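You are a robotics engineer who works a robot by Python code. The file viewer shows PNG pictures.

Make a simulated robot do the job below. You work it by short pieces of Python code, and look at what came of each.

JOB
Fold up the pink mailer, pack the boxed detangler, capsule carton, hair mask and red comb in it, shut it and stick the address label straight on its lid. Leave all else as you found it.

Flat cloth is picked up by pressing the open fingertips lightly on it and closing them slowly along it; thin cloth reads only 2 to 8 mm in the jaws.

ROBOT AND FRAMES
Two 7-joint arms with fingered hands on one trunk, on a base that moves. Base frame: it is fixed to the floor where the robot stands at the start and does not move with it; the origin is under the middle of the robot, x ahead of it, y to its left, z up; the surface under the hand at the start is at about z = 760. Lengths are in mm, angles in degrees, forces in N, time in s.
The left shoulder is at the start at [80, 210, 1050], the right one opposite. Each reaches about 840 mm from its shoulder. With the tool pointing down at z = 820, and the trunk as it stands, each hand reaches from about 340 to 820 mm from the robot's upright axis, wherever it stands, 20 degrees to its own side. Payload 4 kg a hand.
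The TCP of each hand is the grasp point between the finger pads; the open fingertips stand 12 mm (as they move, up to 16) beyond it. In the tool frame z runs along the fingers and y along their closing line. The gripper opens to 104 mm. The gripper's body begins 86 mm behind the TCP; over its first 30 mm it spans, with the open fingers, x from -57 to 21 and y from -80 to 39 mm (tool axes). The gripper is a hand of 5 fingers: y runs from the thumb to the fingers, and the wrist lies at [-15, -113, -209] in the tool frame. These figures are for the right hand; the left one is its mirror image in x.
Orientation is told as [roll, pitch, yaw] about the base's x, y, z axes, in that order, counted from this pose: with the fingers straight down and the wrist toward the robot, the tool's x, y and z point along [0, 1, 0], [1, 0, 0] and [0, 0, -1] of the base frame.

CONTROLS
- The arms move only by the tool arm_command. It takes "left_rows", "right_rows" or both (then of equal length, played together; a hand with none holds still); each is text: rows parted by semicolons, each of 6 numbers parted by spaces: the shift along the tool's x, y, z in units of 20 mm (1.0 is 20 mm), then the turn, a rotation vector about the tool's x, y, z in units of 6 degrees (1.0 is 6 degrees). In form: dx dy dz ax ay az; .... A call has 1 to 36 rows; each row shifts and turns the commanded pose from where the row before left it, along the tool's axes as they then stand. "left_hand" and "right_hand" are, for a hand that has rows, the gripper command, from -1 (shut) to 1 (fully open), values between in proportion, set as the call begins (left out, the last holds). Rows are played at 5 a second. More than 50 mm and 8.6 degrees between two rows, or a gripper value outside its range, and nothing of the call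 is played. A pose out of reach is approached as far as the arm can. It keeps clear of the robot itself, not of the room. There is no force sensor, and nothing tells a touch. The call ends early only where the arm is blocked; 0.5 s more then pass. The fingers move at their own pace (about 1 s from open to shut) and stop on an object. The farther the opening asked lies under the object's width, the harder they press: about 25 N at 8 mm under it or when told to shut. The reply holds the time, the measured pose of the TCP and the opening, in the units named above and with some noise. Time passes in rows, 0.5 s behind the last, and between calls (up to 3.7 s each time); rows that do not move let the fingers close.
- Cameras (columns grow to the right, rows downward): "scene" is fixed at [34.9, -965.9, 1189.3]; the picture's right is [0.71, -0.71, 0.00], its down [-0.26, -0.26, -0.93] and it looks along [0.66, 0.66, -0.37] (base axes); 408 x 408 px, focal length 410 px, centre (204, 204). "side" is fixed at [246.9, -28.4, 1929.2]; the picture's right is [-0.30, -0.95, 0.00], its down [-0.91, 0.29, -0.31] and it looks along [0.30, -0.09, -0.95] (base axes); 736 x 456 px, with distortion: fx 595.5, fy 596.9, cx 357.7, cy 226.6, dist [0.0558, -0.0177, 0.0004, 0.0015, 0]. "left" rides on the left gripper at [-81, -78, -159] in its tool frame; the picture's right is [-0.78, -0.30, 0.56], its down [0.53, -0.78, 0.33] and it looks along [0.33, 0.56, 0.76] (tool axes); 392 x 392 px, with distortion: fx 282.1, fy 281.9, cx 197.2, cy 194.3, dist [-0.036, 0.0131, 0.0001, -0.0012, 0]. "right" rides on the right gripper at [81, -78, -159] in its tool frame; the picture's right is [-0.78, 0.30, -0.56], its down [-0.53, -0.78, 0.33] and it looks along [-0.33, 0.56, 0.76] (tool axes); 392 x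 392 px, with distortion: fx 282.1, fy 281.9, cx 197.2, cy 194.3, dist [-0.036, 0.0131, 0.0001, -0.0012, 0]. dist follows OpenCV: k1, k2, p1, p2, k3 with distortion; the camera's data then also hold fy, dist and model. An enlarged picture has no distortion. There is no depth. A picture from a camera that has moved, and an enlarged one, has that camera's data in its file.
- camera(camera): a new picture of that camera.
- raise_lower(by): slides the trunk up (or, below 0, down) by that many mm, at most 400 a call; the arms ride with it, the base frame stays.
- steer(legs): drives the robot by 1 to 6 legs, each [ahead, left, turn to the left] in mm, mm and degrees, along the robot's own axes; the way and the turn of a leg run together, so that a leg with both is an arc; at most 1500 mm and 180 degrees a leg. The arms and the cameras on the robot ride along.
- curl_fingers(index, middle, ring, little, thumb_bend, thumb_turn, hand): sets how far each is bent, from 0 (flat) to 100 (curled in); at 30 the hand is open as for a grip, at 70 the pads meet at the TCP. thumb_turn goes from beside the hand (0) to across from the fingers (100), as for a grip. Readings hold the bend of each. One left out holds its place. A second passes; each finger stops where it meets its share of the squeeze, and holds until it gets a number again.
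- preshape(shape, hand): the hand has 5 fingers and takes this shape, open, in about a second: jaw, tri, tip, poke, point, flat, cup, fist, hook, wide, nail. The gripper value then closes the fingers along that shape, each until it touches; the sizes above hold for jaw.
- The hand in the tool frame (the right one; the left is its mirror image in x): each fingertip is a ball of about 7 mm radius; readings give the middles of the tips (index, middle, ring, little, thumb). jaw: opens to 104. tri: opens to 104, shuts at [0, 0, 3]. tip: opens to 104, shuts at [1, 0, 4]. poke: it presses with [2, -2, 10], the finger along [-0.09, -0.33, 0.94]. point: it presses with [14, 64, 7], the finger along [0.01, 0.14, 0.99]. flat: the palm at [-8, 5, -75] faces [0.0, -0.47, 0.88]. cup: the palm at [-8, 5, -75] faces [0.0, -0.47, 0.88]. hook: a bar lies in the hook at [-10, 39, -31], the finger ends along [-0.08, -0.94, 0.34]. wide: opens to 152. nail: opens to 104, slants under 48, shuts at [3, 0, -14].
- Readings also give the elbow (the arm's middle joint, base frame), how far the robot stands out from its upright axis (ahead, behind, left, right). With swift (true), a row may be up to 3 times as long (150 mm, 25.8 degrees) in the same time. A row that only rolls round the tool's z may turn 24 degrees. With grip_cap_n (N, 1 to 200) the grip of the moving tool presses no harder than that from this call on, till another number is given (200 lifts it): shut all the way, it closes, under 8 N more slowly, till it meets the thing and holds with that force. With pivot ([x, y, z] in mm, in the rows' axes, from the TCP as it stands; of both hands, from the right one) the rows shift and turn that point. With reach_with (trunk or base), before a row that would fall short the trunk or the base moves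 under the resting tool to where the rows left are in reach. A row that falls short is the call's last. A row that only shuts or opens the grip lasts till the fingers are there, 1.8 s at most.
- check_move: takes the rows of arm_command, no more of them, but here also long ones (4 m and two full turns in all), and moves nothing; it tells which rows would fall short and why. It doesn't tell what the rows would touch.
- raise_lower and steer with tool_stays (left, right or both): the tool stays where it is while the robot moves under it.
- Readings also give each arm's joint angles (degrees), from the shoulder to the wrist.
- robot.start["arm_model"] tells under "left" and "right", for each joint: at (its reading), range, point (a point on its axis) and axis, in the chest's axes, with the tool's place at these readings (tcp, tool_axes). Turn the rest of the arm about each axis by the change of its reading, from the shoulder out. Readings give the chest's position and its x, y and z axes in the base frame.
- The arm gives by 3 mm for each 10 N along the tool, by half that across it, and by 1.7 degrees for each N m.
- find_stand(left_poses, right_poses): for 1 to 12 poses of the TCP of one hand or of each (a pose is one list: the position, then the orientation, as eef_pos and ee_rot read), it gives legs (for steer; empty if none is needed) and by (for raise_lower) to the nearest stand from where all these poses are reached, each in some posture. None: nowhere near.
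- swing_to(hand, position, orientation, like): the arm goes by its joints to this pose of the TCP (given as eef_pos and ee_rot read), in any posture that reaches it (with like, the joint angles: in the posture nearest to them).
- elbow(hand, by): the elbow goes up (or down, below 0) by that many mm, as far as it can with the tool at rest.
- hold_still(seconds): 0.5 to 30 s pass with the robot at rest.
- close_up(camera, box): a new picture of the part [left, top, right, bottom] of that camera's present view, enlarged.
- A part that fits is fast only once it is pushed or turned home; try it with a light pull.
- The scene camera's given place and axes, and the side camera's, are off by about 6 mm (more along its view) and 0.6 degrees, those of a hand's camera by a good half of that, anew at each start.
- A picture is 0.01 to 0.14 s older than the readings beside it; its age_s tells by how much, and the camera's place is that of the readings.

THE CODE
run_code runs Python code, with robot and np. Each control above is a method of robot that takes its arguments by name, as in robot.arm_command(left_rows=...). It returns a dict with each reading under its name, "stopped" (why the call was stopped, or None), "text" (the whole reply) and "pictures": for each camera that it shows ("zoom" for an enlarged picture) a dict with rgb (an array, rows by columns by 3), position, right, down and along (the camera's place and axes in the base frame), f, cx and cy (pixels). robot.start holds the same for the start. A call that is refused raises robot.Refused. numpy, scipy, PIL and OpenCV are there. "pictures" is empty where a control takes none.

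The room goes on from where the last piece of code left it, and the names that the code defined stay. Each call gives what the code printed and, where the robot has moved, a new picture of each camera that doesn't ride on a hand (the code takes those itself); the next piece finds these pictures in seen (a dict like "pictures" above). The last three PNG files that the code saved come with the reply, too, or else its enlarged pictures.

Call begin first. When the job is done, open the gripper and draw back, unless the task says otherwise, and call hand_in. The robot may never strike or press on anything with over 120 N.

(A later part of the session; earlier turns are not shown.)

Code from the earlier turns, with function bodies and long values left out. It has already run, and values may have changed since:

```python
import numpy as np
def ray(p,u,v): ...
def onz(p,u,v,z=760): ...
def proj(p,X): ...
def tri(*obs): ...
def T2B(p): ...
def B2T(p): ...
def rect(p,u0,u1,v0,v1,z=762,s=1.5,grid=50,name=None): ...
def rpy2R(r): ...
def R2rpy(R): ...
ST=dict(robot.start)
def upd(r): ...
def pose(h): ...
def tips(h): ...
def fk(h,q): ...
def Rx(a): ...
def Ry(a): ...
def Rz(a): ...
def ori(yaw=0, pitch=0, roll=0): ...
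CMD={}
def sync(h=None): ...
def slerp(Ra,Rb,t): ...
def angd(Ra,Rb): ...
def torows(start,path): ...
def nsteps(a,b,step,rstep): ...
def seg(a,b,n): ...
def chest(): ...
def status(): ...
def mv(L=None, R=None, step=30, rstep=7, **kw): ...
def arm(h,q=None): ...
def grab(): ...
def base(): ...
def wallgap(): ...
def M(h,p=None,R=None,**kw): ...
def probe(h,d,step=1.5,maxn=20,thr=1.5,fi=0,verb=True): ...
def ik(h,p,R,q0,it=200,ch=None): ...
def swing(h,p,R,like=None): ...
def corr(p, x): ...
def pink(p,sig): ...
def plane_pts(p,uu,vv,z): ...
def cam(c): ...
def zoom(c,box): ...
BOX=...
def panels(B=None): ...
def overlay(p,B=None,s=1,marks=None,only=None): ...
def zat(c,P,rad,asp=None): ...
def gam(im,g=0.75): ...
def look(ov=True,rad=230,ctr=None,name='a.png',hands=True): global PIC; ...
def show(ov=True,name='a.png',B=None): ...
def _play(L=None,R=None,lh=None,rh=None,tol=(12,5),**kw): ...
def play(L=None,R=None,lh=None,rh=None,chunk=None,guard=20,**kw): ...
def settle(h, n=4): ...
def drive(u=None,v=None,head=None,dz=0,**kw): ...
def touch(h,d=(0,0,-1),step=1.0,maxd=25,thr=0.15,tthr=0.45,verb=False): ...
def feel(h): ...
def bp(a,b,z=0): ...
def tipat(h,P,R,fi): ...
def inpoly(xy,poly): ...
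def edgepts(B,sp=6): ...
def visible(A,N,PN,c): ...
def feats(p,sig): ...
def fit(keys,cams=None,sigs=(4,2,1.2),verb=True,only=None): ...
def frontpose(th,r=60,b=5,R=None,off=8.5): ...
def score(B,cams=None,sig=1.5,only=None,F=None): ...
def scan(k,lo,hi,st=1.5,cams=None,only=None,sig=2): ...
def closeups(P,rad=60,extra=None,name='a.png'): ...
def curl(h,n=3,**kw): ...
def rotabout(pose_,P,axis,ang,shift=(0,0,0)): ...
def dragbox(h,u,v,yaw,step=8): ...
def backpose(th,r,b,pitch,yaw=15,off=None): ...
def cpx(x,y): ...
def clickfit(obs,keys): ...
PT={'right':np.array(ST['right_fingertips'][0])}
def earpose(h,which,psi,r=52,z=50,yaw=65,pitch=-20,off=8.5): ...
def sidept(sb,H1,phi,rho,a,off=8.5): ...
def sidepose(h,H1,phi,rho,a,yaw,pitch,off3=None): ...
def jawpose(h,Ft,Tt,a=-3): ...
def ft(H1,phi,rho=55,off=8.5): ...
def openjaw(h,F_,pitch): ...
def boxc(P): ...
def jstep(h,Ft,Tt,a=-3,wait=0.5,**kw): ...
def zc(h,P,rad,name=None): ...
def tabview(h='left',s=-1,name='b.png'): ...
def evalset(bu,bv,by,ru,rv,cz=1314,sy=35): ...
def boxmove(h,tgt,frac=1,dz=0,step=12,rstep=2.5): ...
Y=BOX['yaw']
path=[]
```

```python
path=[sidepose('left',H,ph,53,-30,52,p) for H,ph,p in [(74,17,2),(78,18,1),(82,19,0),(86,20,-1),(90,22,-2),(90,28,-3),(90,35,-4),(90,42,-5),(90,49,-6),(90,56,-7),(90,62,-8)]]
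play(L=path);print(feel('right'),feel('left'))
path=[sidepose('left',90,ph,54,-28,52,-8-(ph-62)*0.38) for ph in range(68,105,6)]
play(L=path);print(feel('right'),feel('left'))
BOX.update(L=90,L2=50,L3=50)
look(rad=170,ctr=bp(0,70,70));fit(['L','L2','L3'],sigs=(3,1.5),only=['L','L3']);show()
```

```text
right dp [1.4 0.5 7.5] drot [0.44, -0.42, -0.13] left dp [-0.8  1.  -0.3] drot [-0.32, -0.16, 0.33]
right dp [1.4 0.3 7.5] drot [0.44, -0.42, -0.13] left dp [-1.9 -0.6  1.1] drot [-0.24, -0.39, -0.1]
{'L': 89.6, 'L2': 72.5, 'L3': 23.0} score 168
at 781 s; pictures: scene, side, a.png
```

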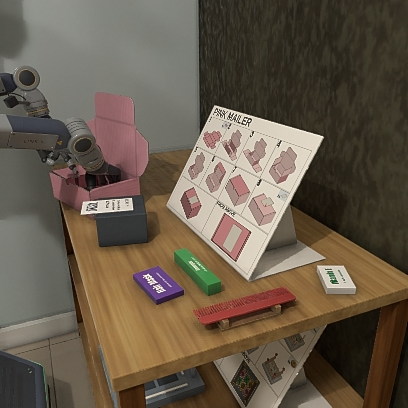

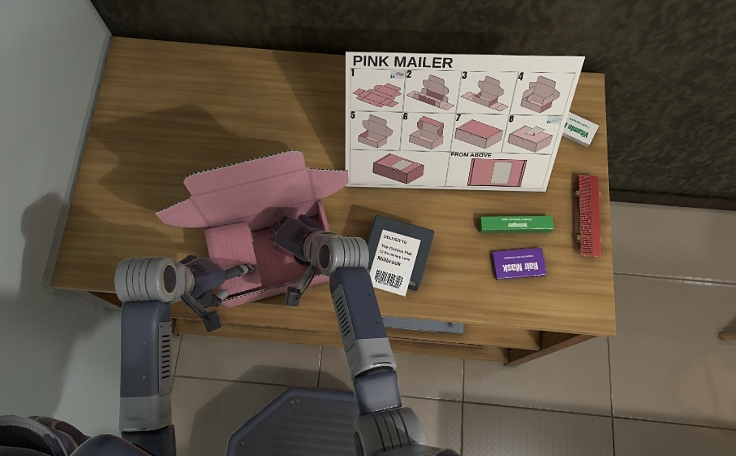

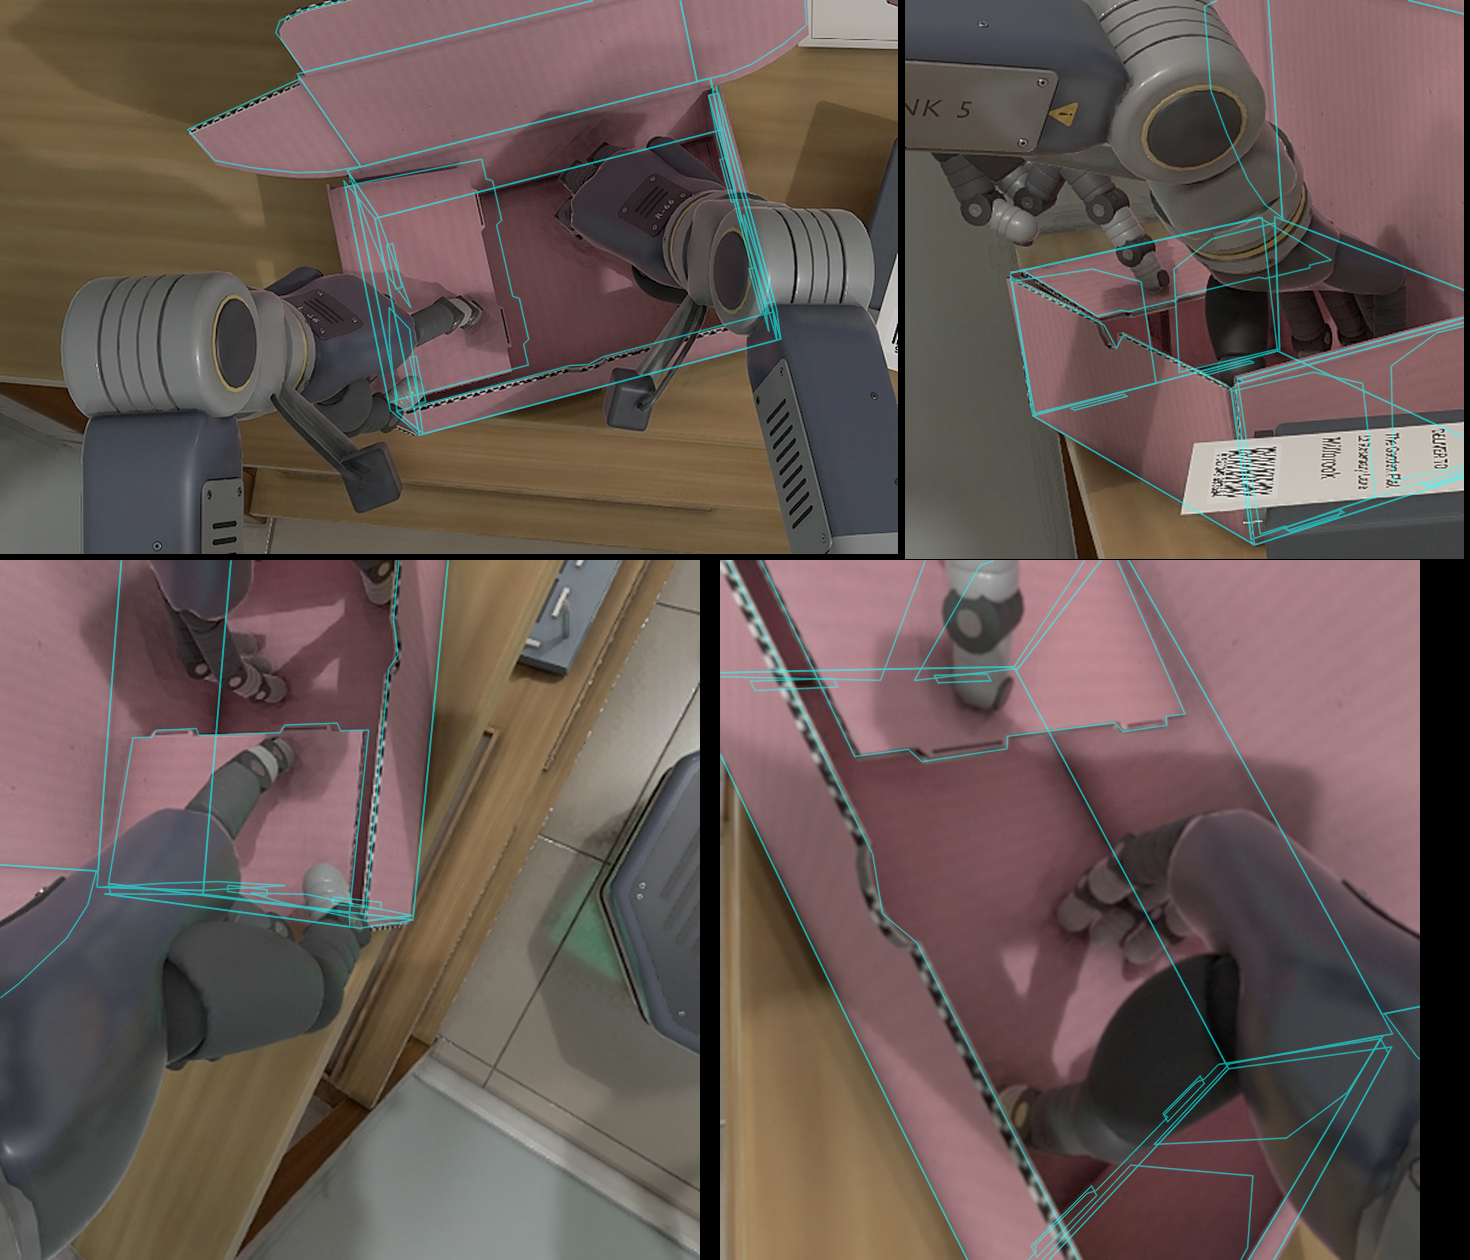

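```python
play(L=[sidepose('left',90,ph,54,-28,52,p) for ph,p in [(110,-26),(114,-29),(118,-32),(122,-35)]]);print(feel('left'))
play(L=[sidepose('left',H,ph,54,-28,52,p) for H,ph,p in [(90,114,-30),(90,104,-25),(90,92,-20),(88,80,-15),(82,70,-10),(74,62,-6),(66,55,-2),(58,48,0),(50,40,2)]])
mv(L=(CMD['left'][0]+Rz(BOX['yaw'])@[-25,25,25],None))
BOX.update(L=66,L2=36,L3=36)
look(rad=190,ctr=bp(0,90,70));
F_={c:feats(PIC[c],2.5) for c in PIC};best=[]
for H in range(50,92,2):
    for ph in range(40,125,3):
        best.append((score({**BOX,'L':H,'L2':ph/2,'L3':ph/2},['scene','right','side','left'],only=['L','L3'],F=F_),H,ph))
best.sort(reverse=True);print(best[:4]);BOX.update(L=best[0][1],L2=best[0][2]/2,L3=best[0][2]/2);show();status();print(wallgap())
```

```text
left dp [-0.3  1.2  1.3] drot [0.02, -0.13, 0.25]
[(np.float64(246.15965821586784), 64, 76), (np.float64(239.27532373608975), 66, 73), (np.float64(236.07674946233539), 64, 79), (np.float64(230.08690371327296), 66, 76)]
left p [341.4 488.7 878.8] err [-1.  -0.1  0.8] 0.2 elb [ 125.5  295.7 1021.2] q [  71  -11   -5  109   39 -101  -90] gap 51.5
right p [548.3 219.6 774.8] err [1.5 0.7 7.5] 0.6 elb [ 215.7   16.9 1029. ] q [-43  22  27  58  19 -50 -50] gap 66.4
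84.30277931271905
at 785 s; pictures: scene, side, a.png
```

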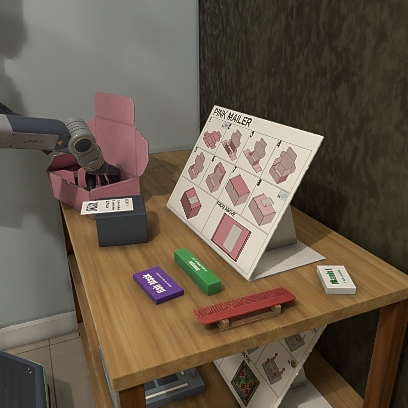

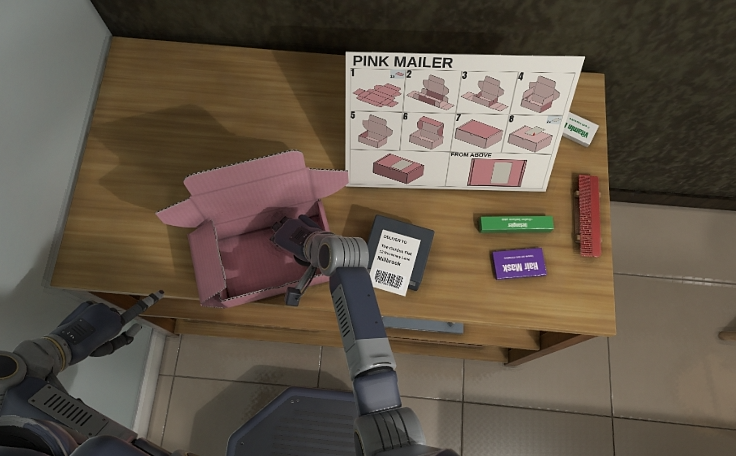

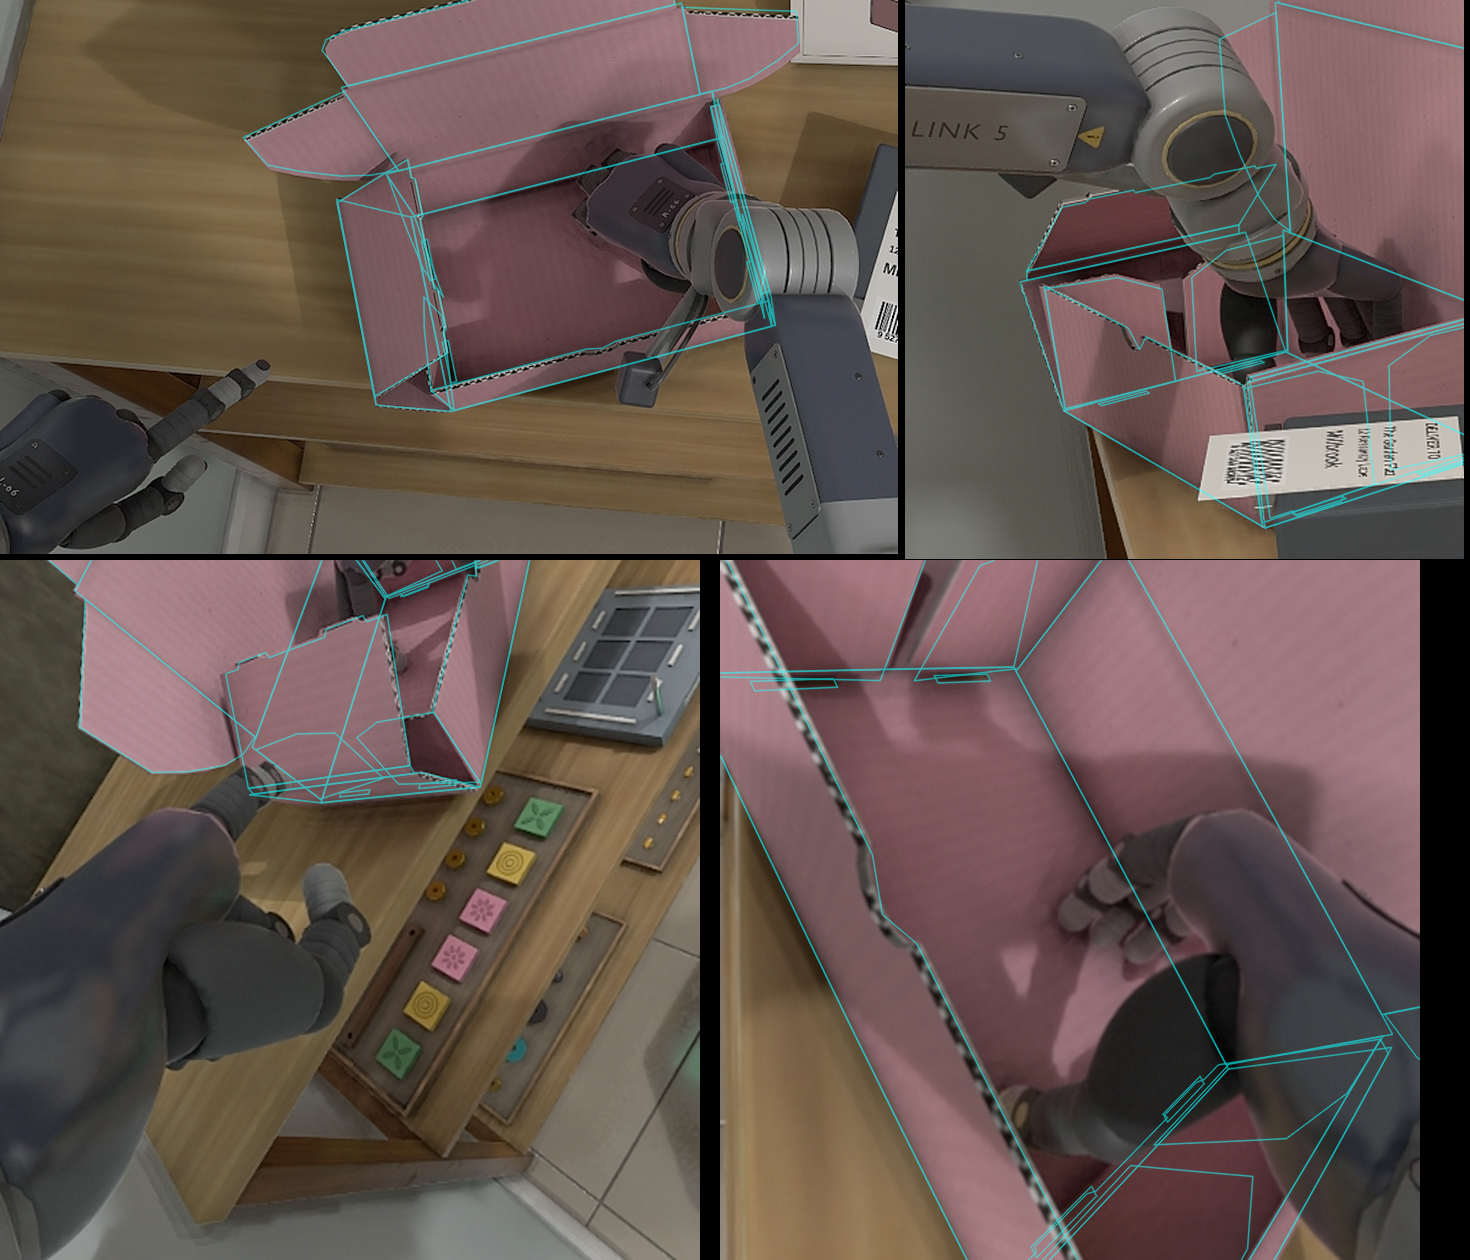

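```python
upd(robot.preshape(shape='jaw',hand='left'));M('left',lh=1.0,grip_cap_n=200);M('left');print(ST['left_fingertips'])
p0=openjaw('left',(-25,165),18)
q,e=ik('left',p0[0],p0[1],ST['left_joint angles']);P=arm('left',q)[2];print(np.round(q),e,P[3:6])
mv(L=((CMD['left'][0]+[30,-15,50]),ori(BOX['yaw']-68,8)));print(wallgap());mv(L=p0);status();print(settle('left'),wallgap())
mv(L=openjaw('left',ft(65,75,off=14),20),step=12);print(wallgap())
play(L=[openjaw('left',ft(H,ph),p) for H,ph,p in [(67,75,20),(74,76,20),(80,78,20),(86,80,20),(90,83,19),(90,90,18),(90,97,17),(90,104,16),(90,110,15)]]);print(feel('right'),feel('left'));status()
BOX.update(L=89,L2=55,L3=55)
look(rad=170,ctr=bp(0,70,60));show()
```

```text
[[-6.3, 59.2, 3.5], [11.2, 58.7, 3.6], [27.9, 59.5, -0.4], [41.6, 54.5, -16.3], [0.2, -58.7, 1.5]]
[  57.   17.  -19.   81.   61. -108.  -94.] 0.02873586814417383 [[ 183.6  429.4 1019.1]
 [ 257.8  485.4 1050.6]
 [ 416.8  610.7 1075.6]]
60.744583078869255
left p [463.5 444.3 911. ] err [-1.5  0.  -0.6] 0.3 elb [ 180.3  429.8 1020.1] q [  59   16  -20   81   61 -108  -94] gap 96.0
right p [548.4 219.9 774.8] err [1.6 0.9 7.5] 0.6 elb [ 213.5   17.4 1029.4] q [-43  22  27  58  19 -50 -50] gap 66.6
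[-0.9  0.3  0.3] 35.83027892253949
58.67391198471785
right dp [1.5 0.8 7.5] drot [0.44, -0.42, -0.13] left dp [-0.5  0.5  0.1] drot [0.01, -0.31, 0.08]
left p [494.6 366.5 820.9] err [-0.5  0.5  0.1] 0.3 elb [ 174.   402.7 1016.4] q [ 48  11 -25  72  57 -87 -98] gap 95.7
right p [548.3 219.7 774.8] err [1.5 0.8 7.5] 0.6 elb [ 215.2   20.6 1029.1] q [-43  22  27  58  19 -49 -50] gap 66.6
at 802 s; pictures: scene, side, a.png
```

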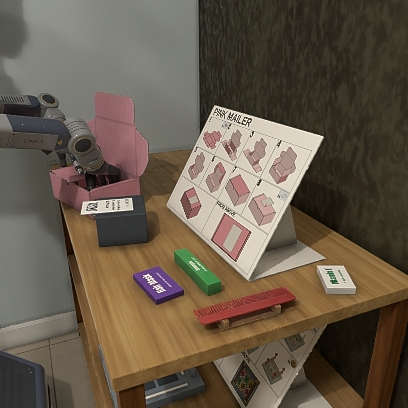

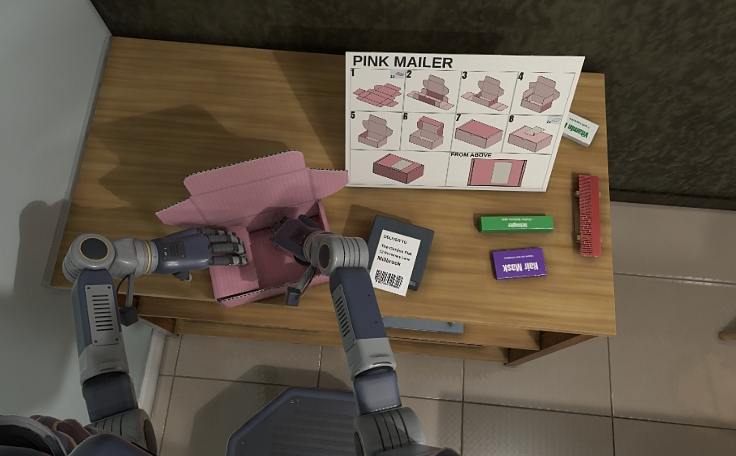

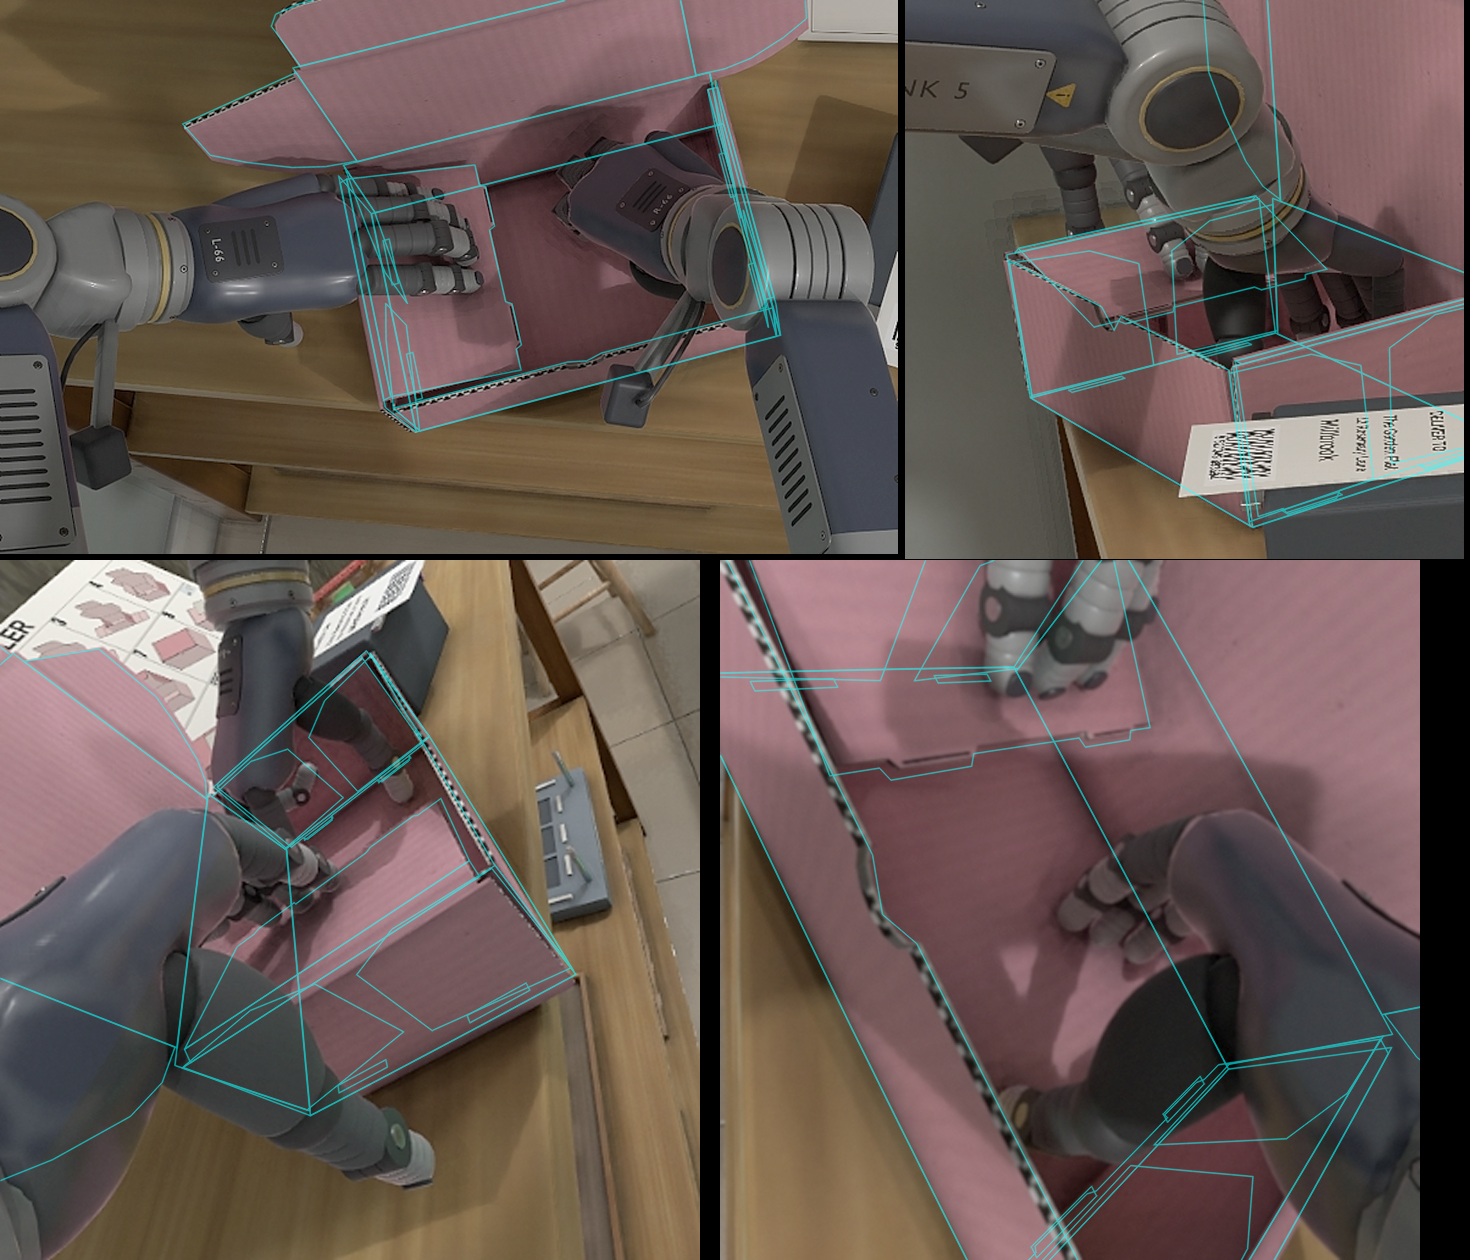

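```python
for F_,T_ in [(ft(90,113),(-40,42)),(ft(90,116),(-25,43)),(ft(90,120),(-11,44)),(ft(90,128),(-9,40)),(ft(90,136),(-8.5,38)),(ft(90,144),(-8.5,36))]:
    jstep('left',F_,T_)
BOX.update(L=90,L2=72,L3=72)
look(rad=170,ctr=bp(0,70,60));show(False)
```

```text
g 0.69 gap 90.6 want [59. 68.] [-40  42] F (58, 67) (58, 68) T (-40, 42) left dp [-1.7  1.2 -0.2] drot [-0.07, 0.18, 0.05]
g 0.38 gap 72.8 want [58. 65.] [-25  43] F (62, 66) (62, 67) T (-20, 46) left dp [ 0.1 -0.6  1. ] drot [0.06, 0.23, -0.05]
g 0.07 gap 56.3 want [57. 61.] [-11  44] F (59, 61) (61, 62) T (-7, 45) left dp [ 1.2  0.9 -0.2] drot [-0.11, -0.25, 0.05]
g -0.04 gap 52.5 want [54. 54.] [-9 40] F (57, 56) (57, 56) T (-8, 43) left dp [0.3 1.4 1.8] drot [0.03, 0.22, 0.16]
g -0.14 gap 40.8 want [50. 47.] [-8. 38.] F (50, 50) (49, 49) T (-5, 41) left dp [-0.1  0.8  1.4] drot [-0.01, -0.11, 0.22]
g -0.25 gap 39.4 want [45. 41.] [-8. 36.] F (49, 41) (46, 42) T (-4, 37) left dp [-0.4 -0.4  0.5] drot [0.19, -0.25, 0.13]
at 813 s; pictures: scene, side, a.png
```

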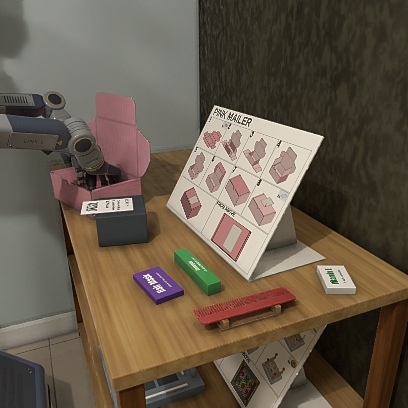

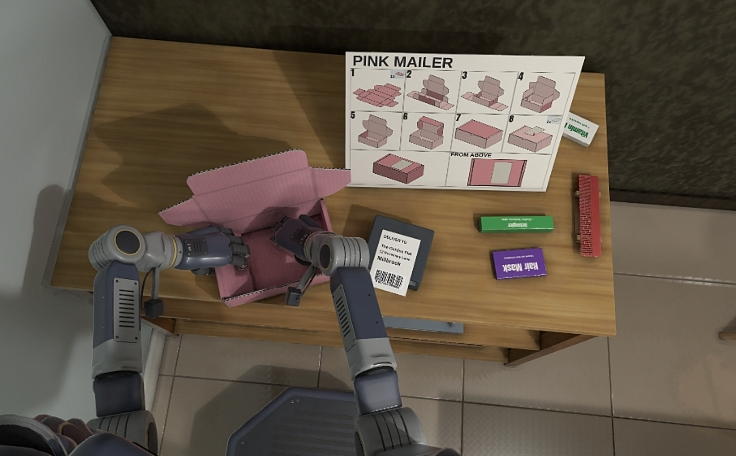

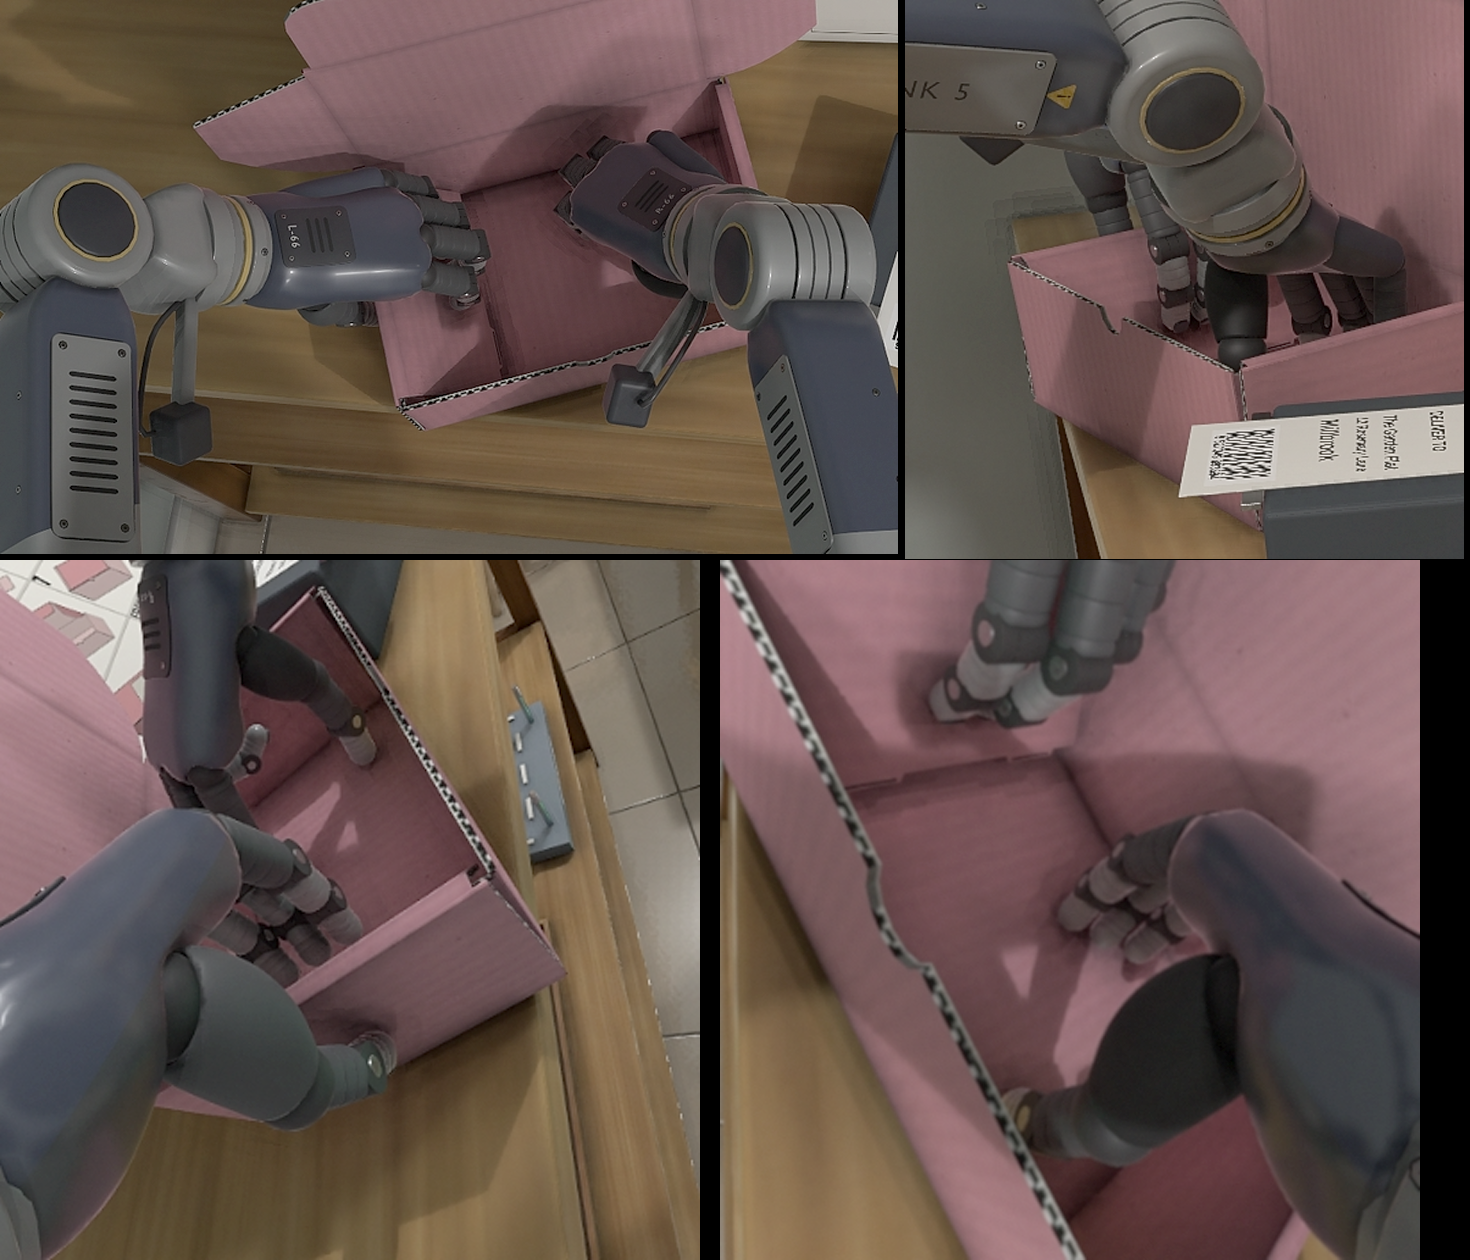

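```python
fit(['u','v','yaw'],sigs=(3,1.5),only=['F','B','lid','tuck','lidL','lidR','base','L','R'])
for F_,T_ in [(ft(90,152),(-9.5,34)),(ft(90,160),(-9.5,32)),((27,29),(-9.5,30)),((21,28),(-9.5,29))]:
    jstep('left',F_,T_)
tabview('right',1,'c.png')
ps,g=jawpose('left',(14.5,28),(-9,28))
M('left',ps[0],ps[1],lh=-1);upd(robot.hold_still(seconds=2))
print(ST['left_finger_gap'],feel('left'),ST['left_fingertips'])
tabview('right',1)
BOX.update(L=90,L2=90,L3=90,FL=90,BL=90)
look(rad=170,ctr=bp(0,70,60));show(False)
```

```text
{'u': 540.6, 'v': 257.7, 'yaw': 21.4} score 577
g -0.34 gap 37.1 want [39. 35.] [-10.  34.] F (42, 34) (40, 36) T (-7, 34) left dp [-0.2  1.6 -0.2] drot [0.19, -0.14, -0.2]
g -0.47 gap 28.5 want [33. 31.] [-10.  32.] F (34, 30) (34, 31) T (-5, 33) left dp [-0.1  0.5  0.1] drot [0.25, -0.01, -0.01]
g -0.58 gap 26.4 want [27 29] [-10.  30.] F (30, 31) (30, 31) T (-5, 32) left dp [0.4 0.1 1.3] drot [0.19, -0.14, -0.21]
g -0.69 gap 23.5 want [21 28] [-10.  29.] F (27, 30) (28, 30) T (-5, 32) left dp [ 0.  -1.1  1.3] drot [-0.32, -0.23, -0.31]
22.1 left dp [ 0.5 -0.7  1.7] drot [-0.08, -0.35, -0.4] [[-5.4, 19.2, 3.5], [11.4, 19.7, 3.3], [29.0, 17.7, -0.6], [42.8, 19.9, -11.8], [0.4, -9.7, 1.5]]
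at 823 s; pictures: scene, side, c.png, b.png, a.png
```

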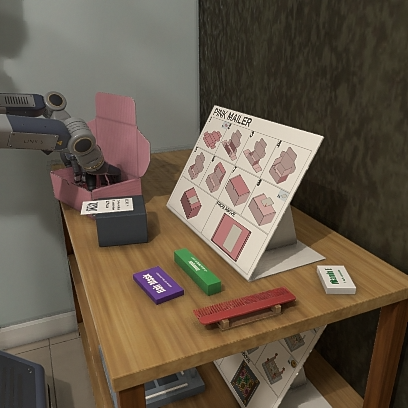

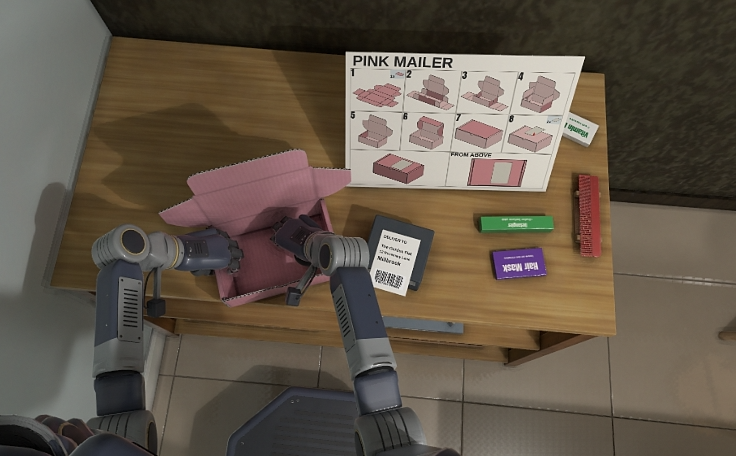

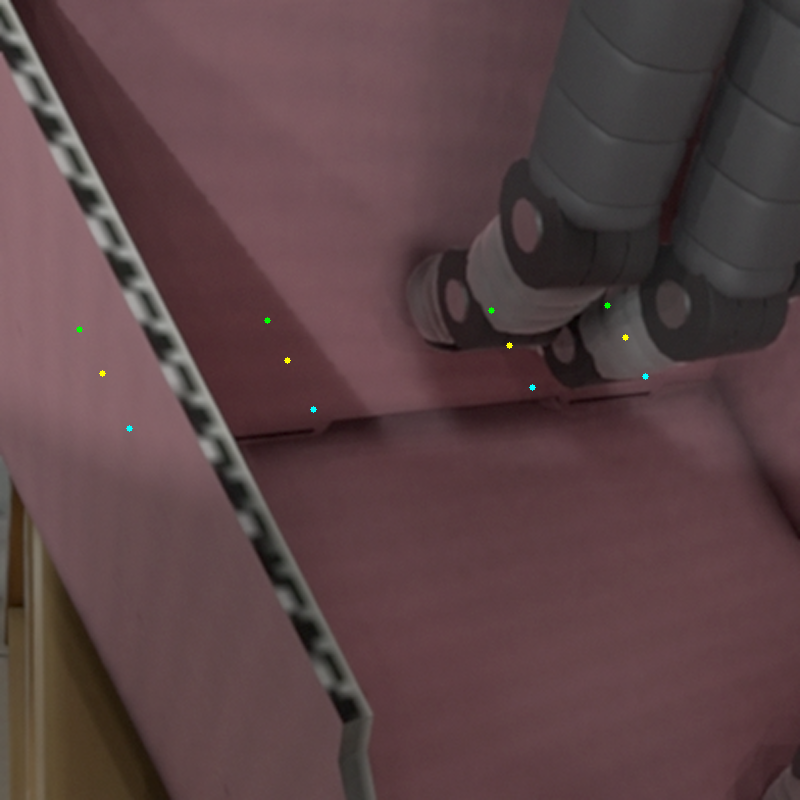

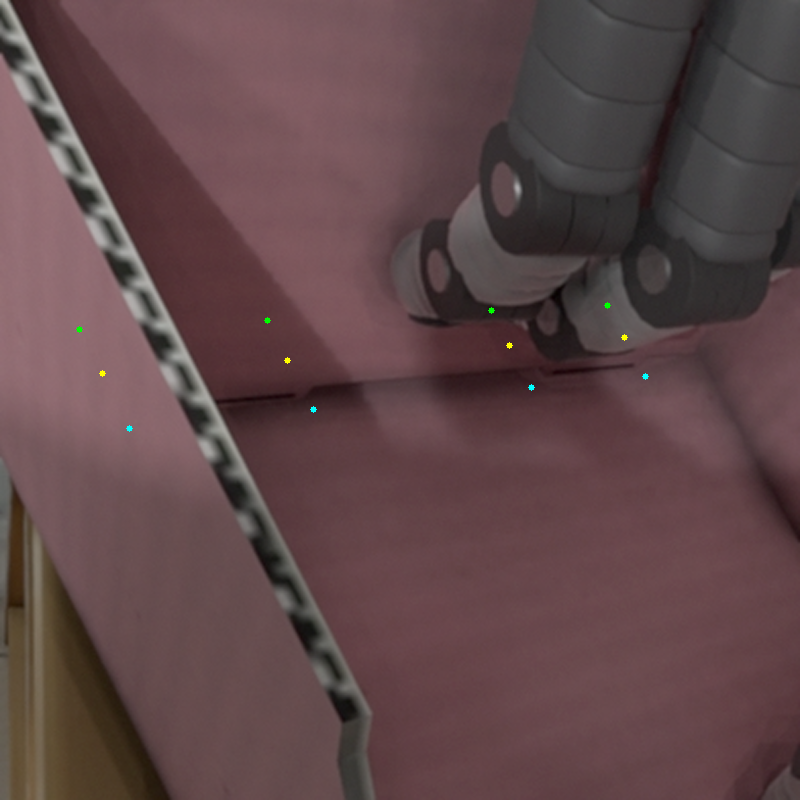

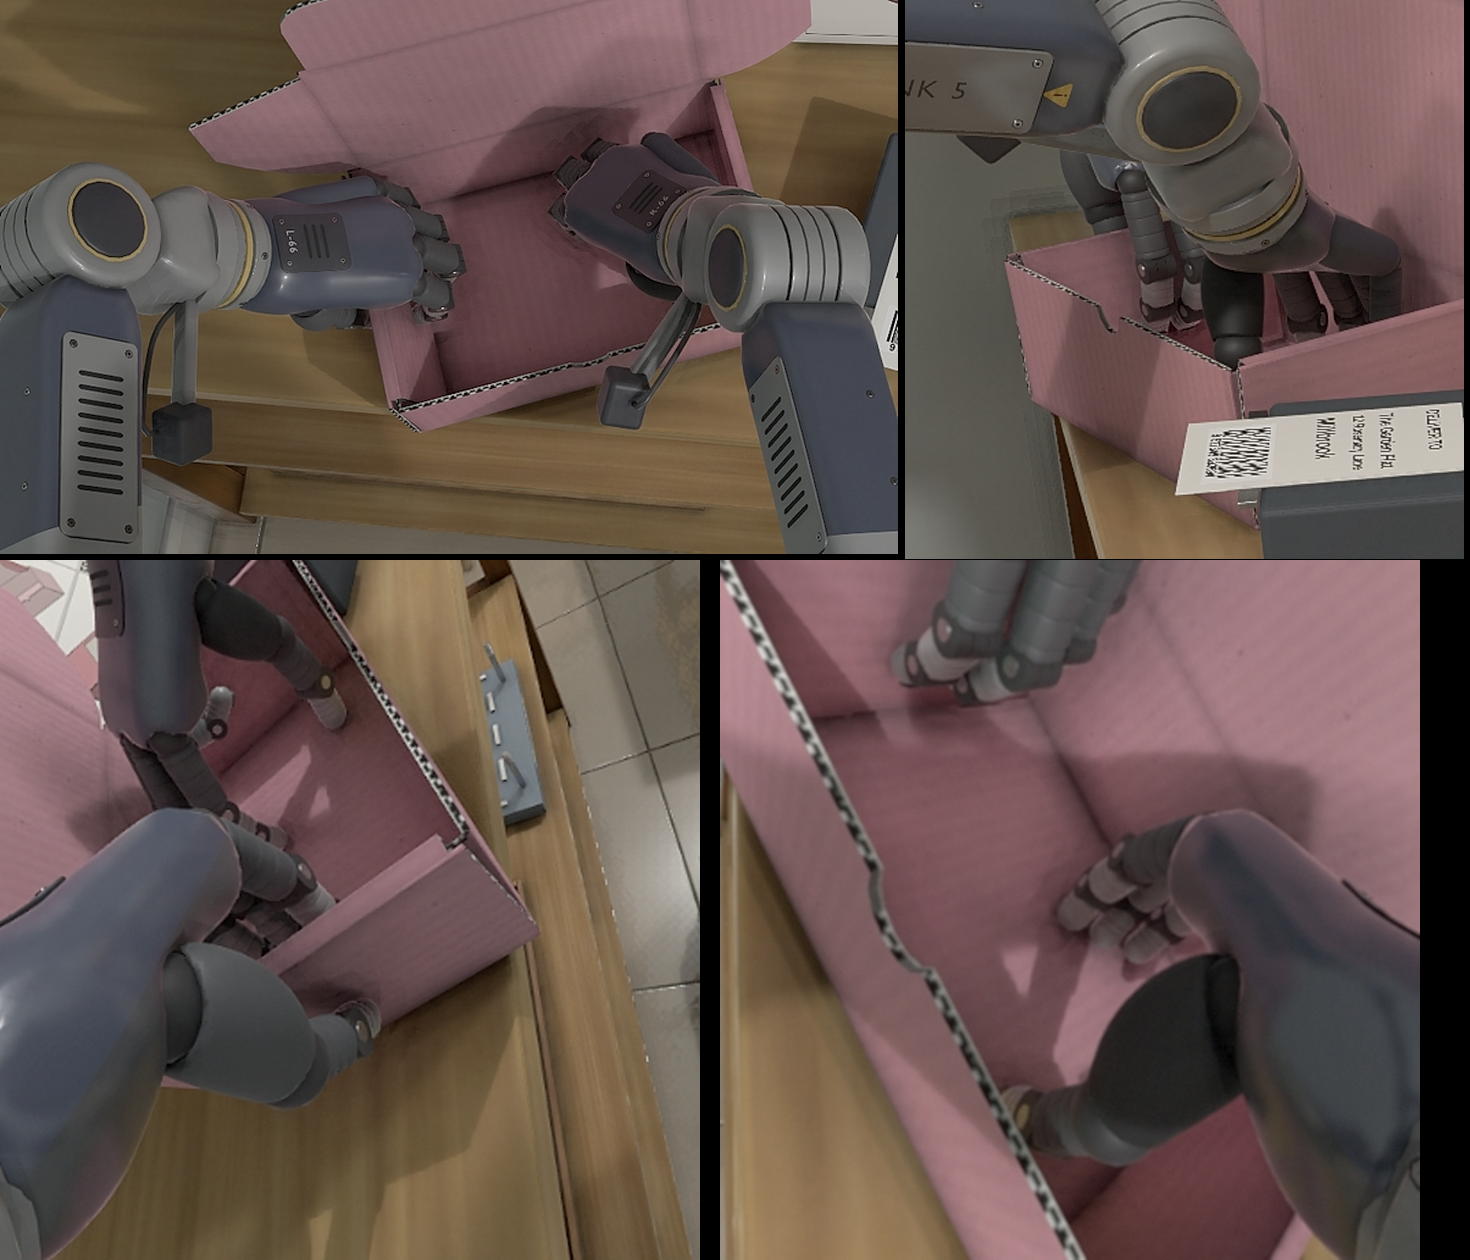

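```python
for i in range(3):
    r=robot.arm_command(left_rows='0 0 0 0 0 0;0 0 0 0 0 0;0 0 0 0 0 0',left_hand=-1,grip_cap_n=200);upd(r)
    print([l for l in r['text'].split('\n') if l.split(':')[0] not in robot.start])
    upd(robot.hold_still(seconds=1))
    print(ST['left_finger_gap'],feel('left'),ST['left_fingertips'],ST['left_bend'])
tabview('right',1)
```

```text
["left joints allow a turn about the tool's z of: [130.0, -150.0]"]
15.1 left dp [-0.2  2.   1.1] drot [0.13, -0.06, -0.3] [[-6.1, 12.5, 1.9], [11.6, 14.6, 2.7], [27.8, 13.9, -0.1], [42.4, 16.4, -11.7], [-0.3, -5.2, 0.1]] [67.0, 66.0, 65.0, 65.0, 67.0, 100.0]
["left joints allow a turn about the tool's z of: [130.0, -150.0]"]
14.8 left dp [-0.   1.9  1.2] drot [0.13, -0.06, -0.3] [[-6.1, 12.5, 1.9], [11.6, 14.6, 2.7], [27.2, 14.1, -0.3], [42.4, 16.4, -11.7], [-0.3, -5.2, 0.1]] [67.0, 66.0, 66.0, 65.0, 67.0, 100.0]
["left joints allow a turn about the tool's z of: [130.0, -150.0]"]
14.9 left dp [-0.1  1.8  1.1] drot [0.17, -0.15, -0.4] [[-6.1, 12.5, 1.9], [11.6, 14.6, 2.7], [27.1, 13.8, -0.5], [42.4, 16.4, -11.7], [0.2, -5.7, 0.9]] [67.0, 67.0, 66.0, 65.0, 67.0, 100.0]
at 829 s; pictures: scene, side, b.png
```

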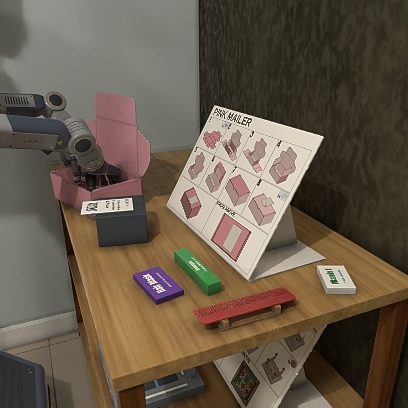

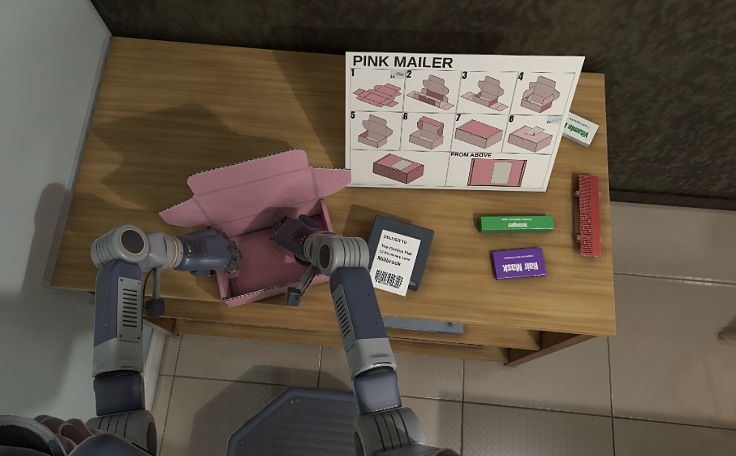

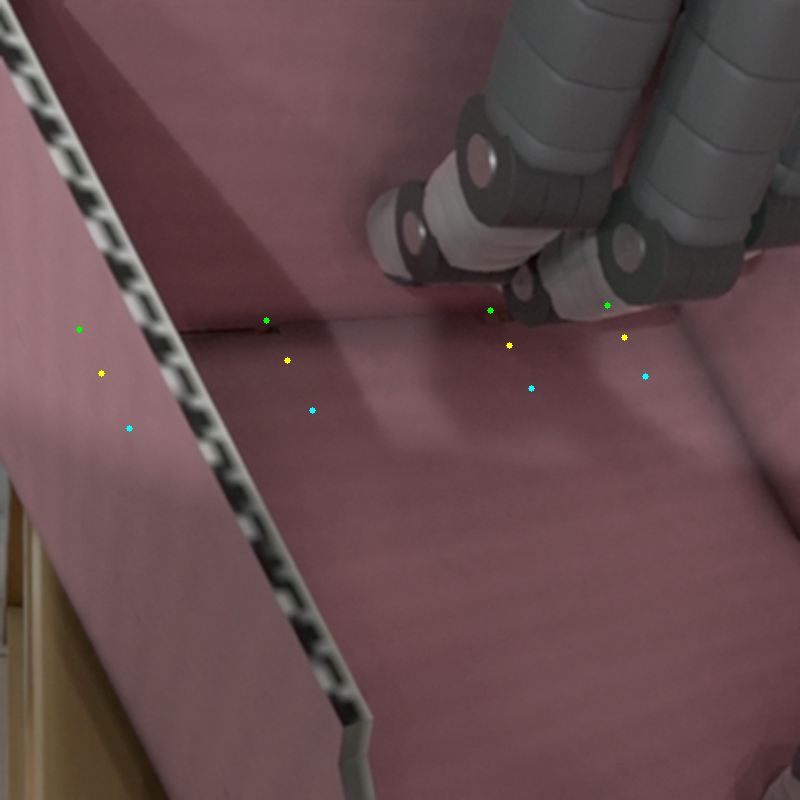

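```python
M('left',CMD['left'][0]+Rz(BOX['yaw'])@[0,4,0],step=2);upd(robot.hold_still(seconds=1))
print(ST['left_finger_gap'],feel('left'),ST['left_fingertips'])
tabview('right',1,'c.png')
M('left',lh=-0.3);upd(robot.hold_still(seconds=1));print(ST['left_finger_gap'])
M('left',CMD['left'][0]+[0,0,40],step=10)
tabview('right',1)
look(rad=170,ctr=bp(0,70,60));show(False)
```

```text
13.0 left dp [ 0.1 -1.5  0.7] drot [0.07, -0.19, -0.5] [[-5.4, 14.6, 3.1], [10.1, 14.0, 1.8], [29.5, 14.2, -1.4], [42.2, 14.4, -12.0], [0.2, -4.6, 0.2]]
37.4
at 834 s; pictures: scene, side, c.png, b.png, a.png
```

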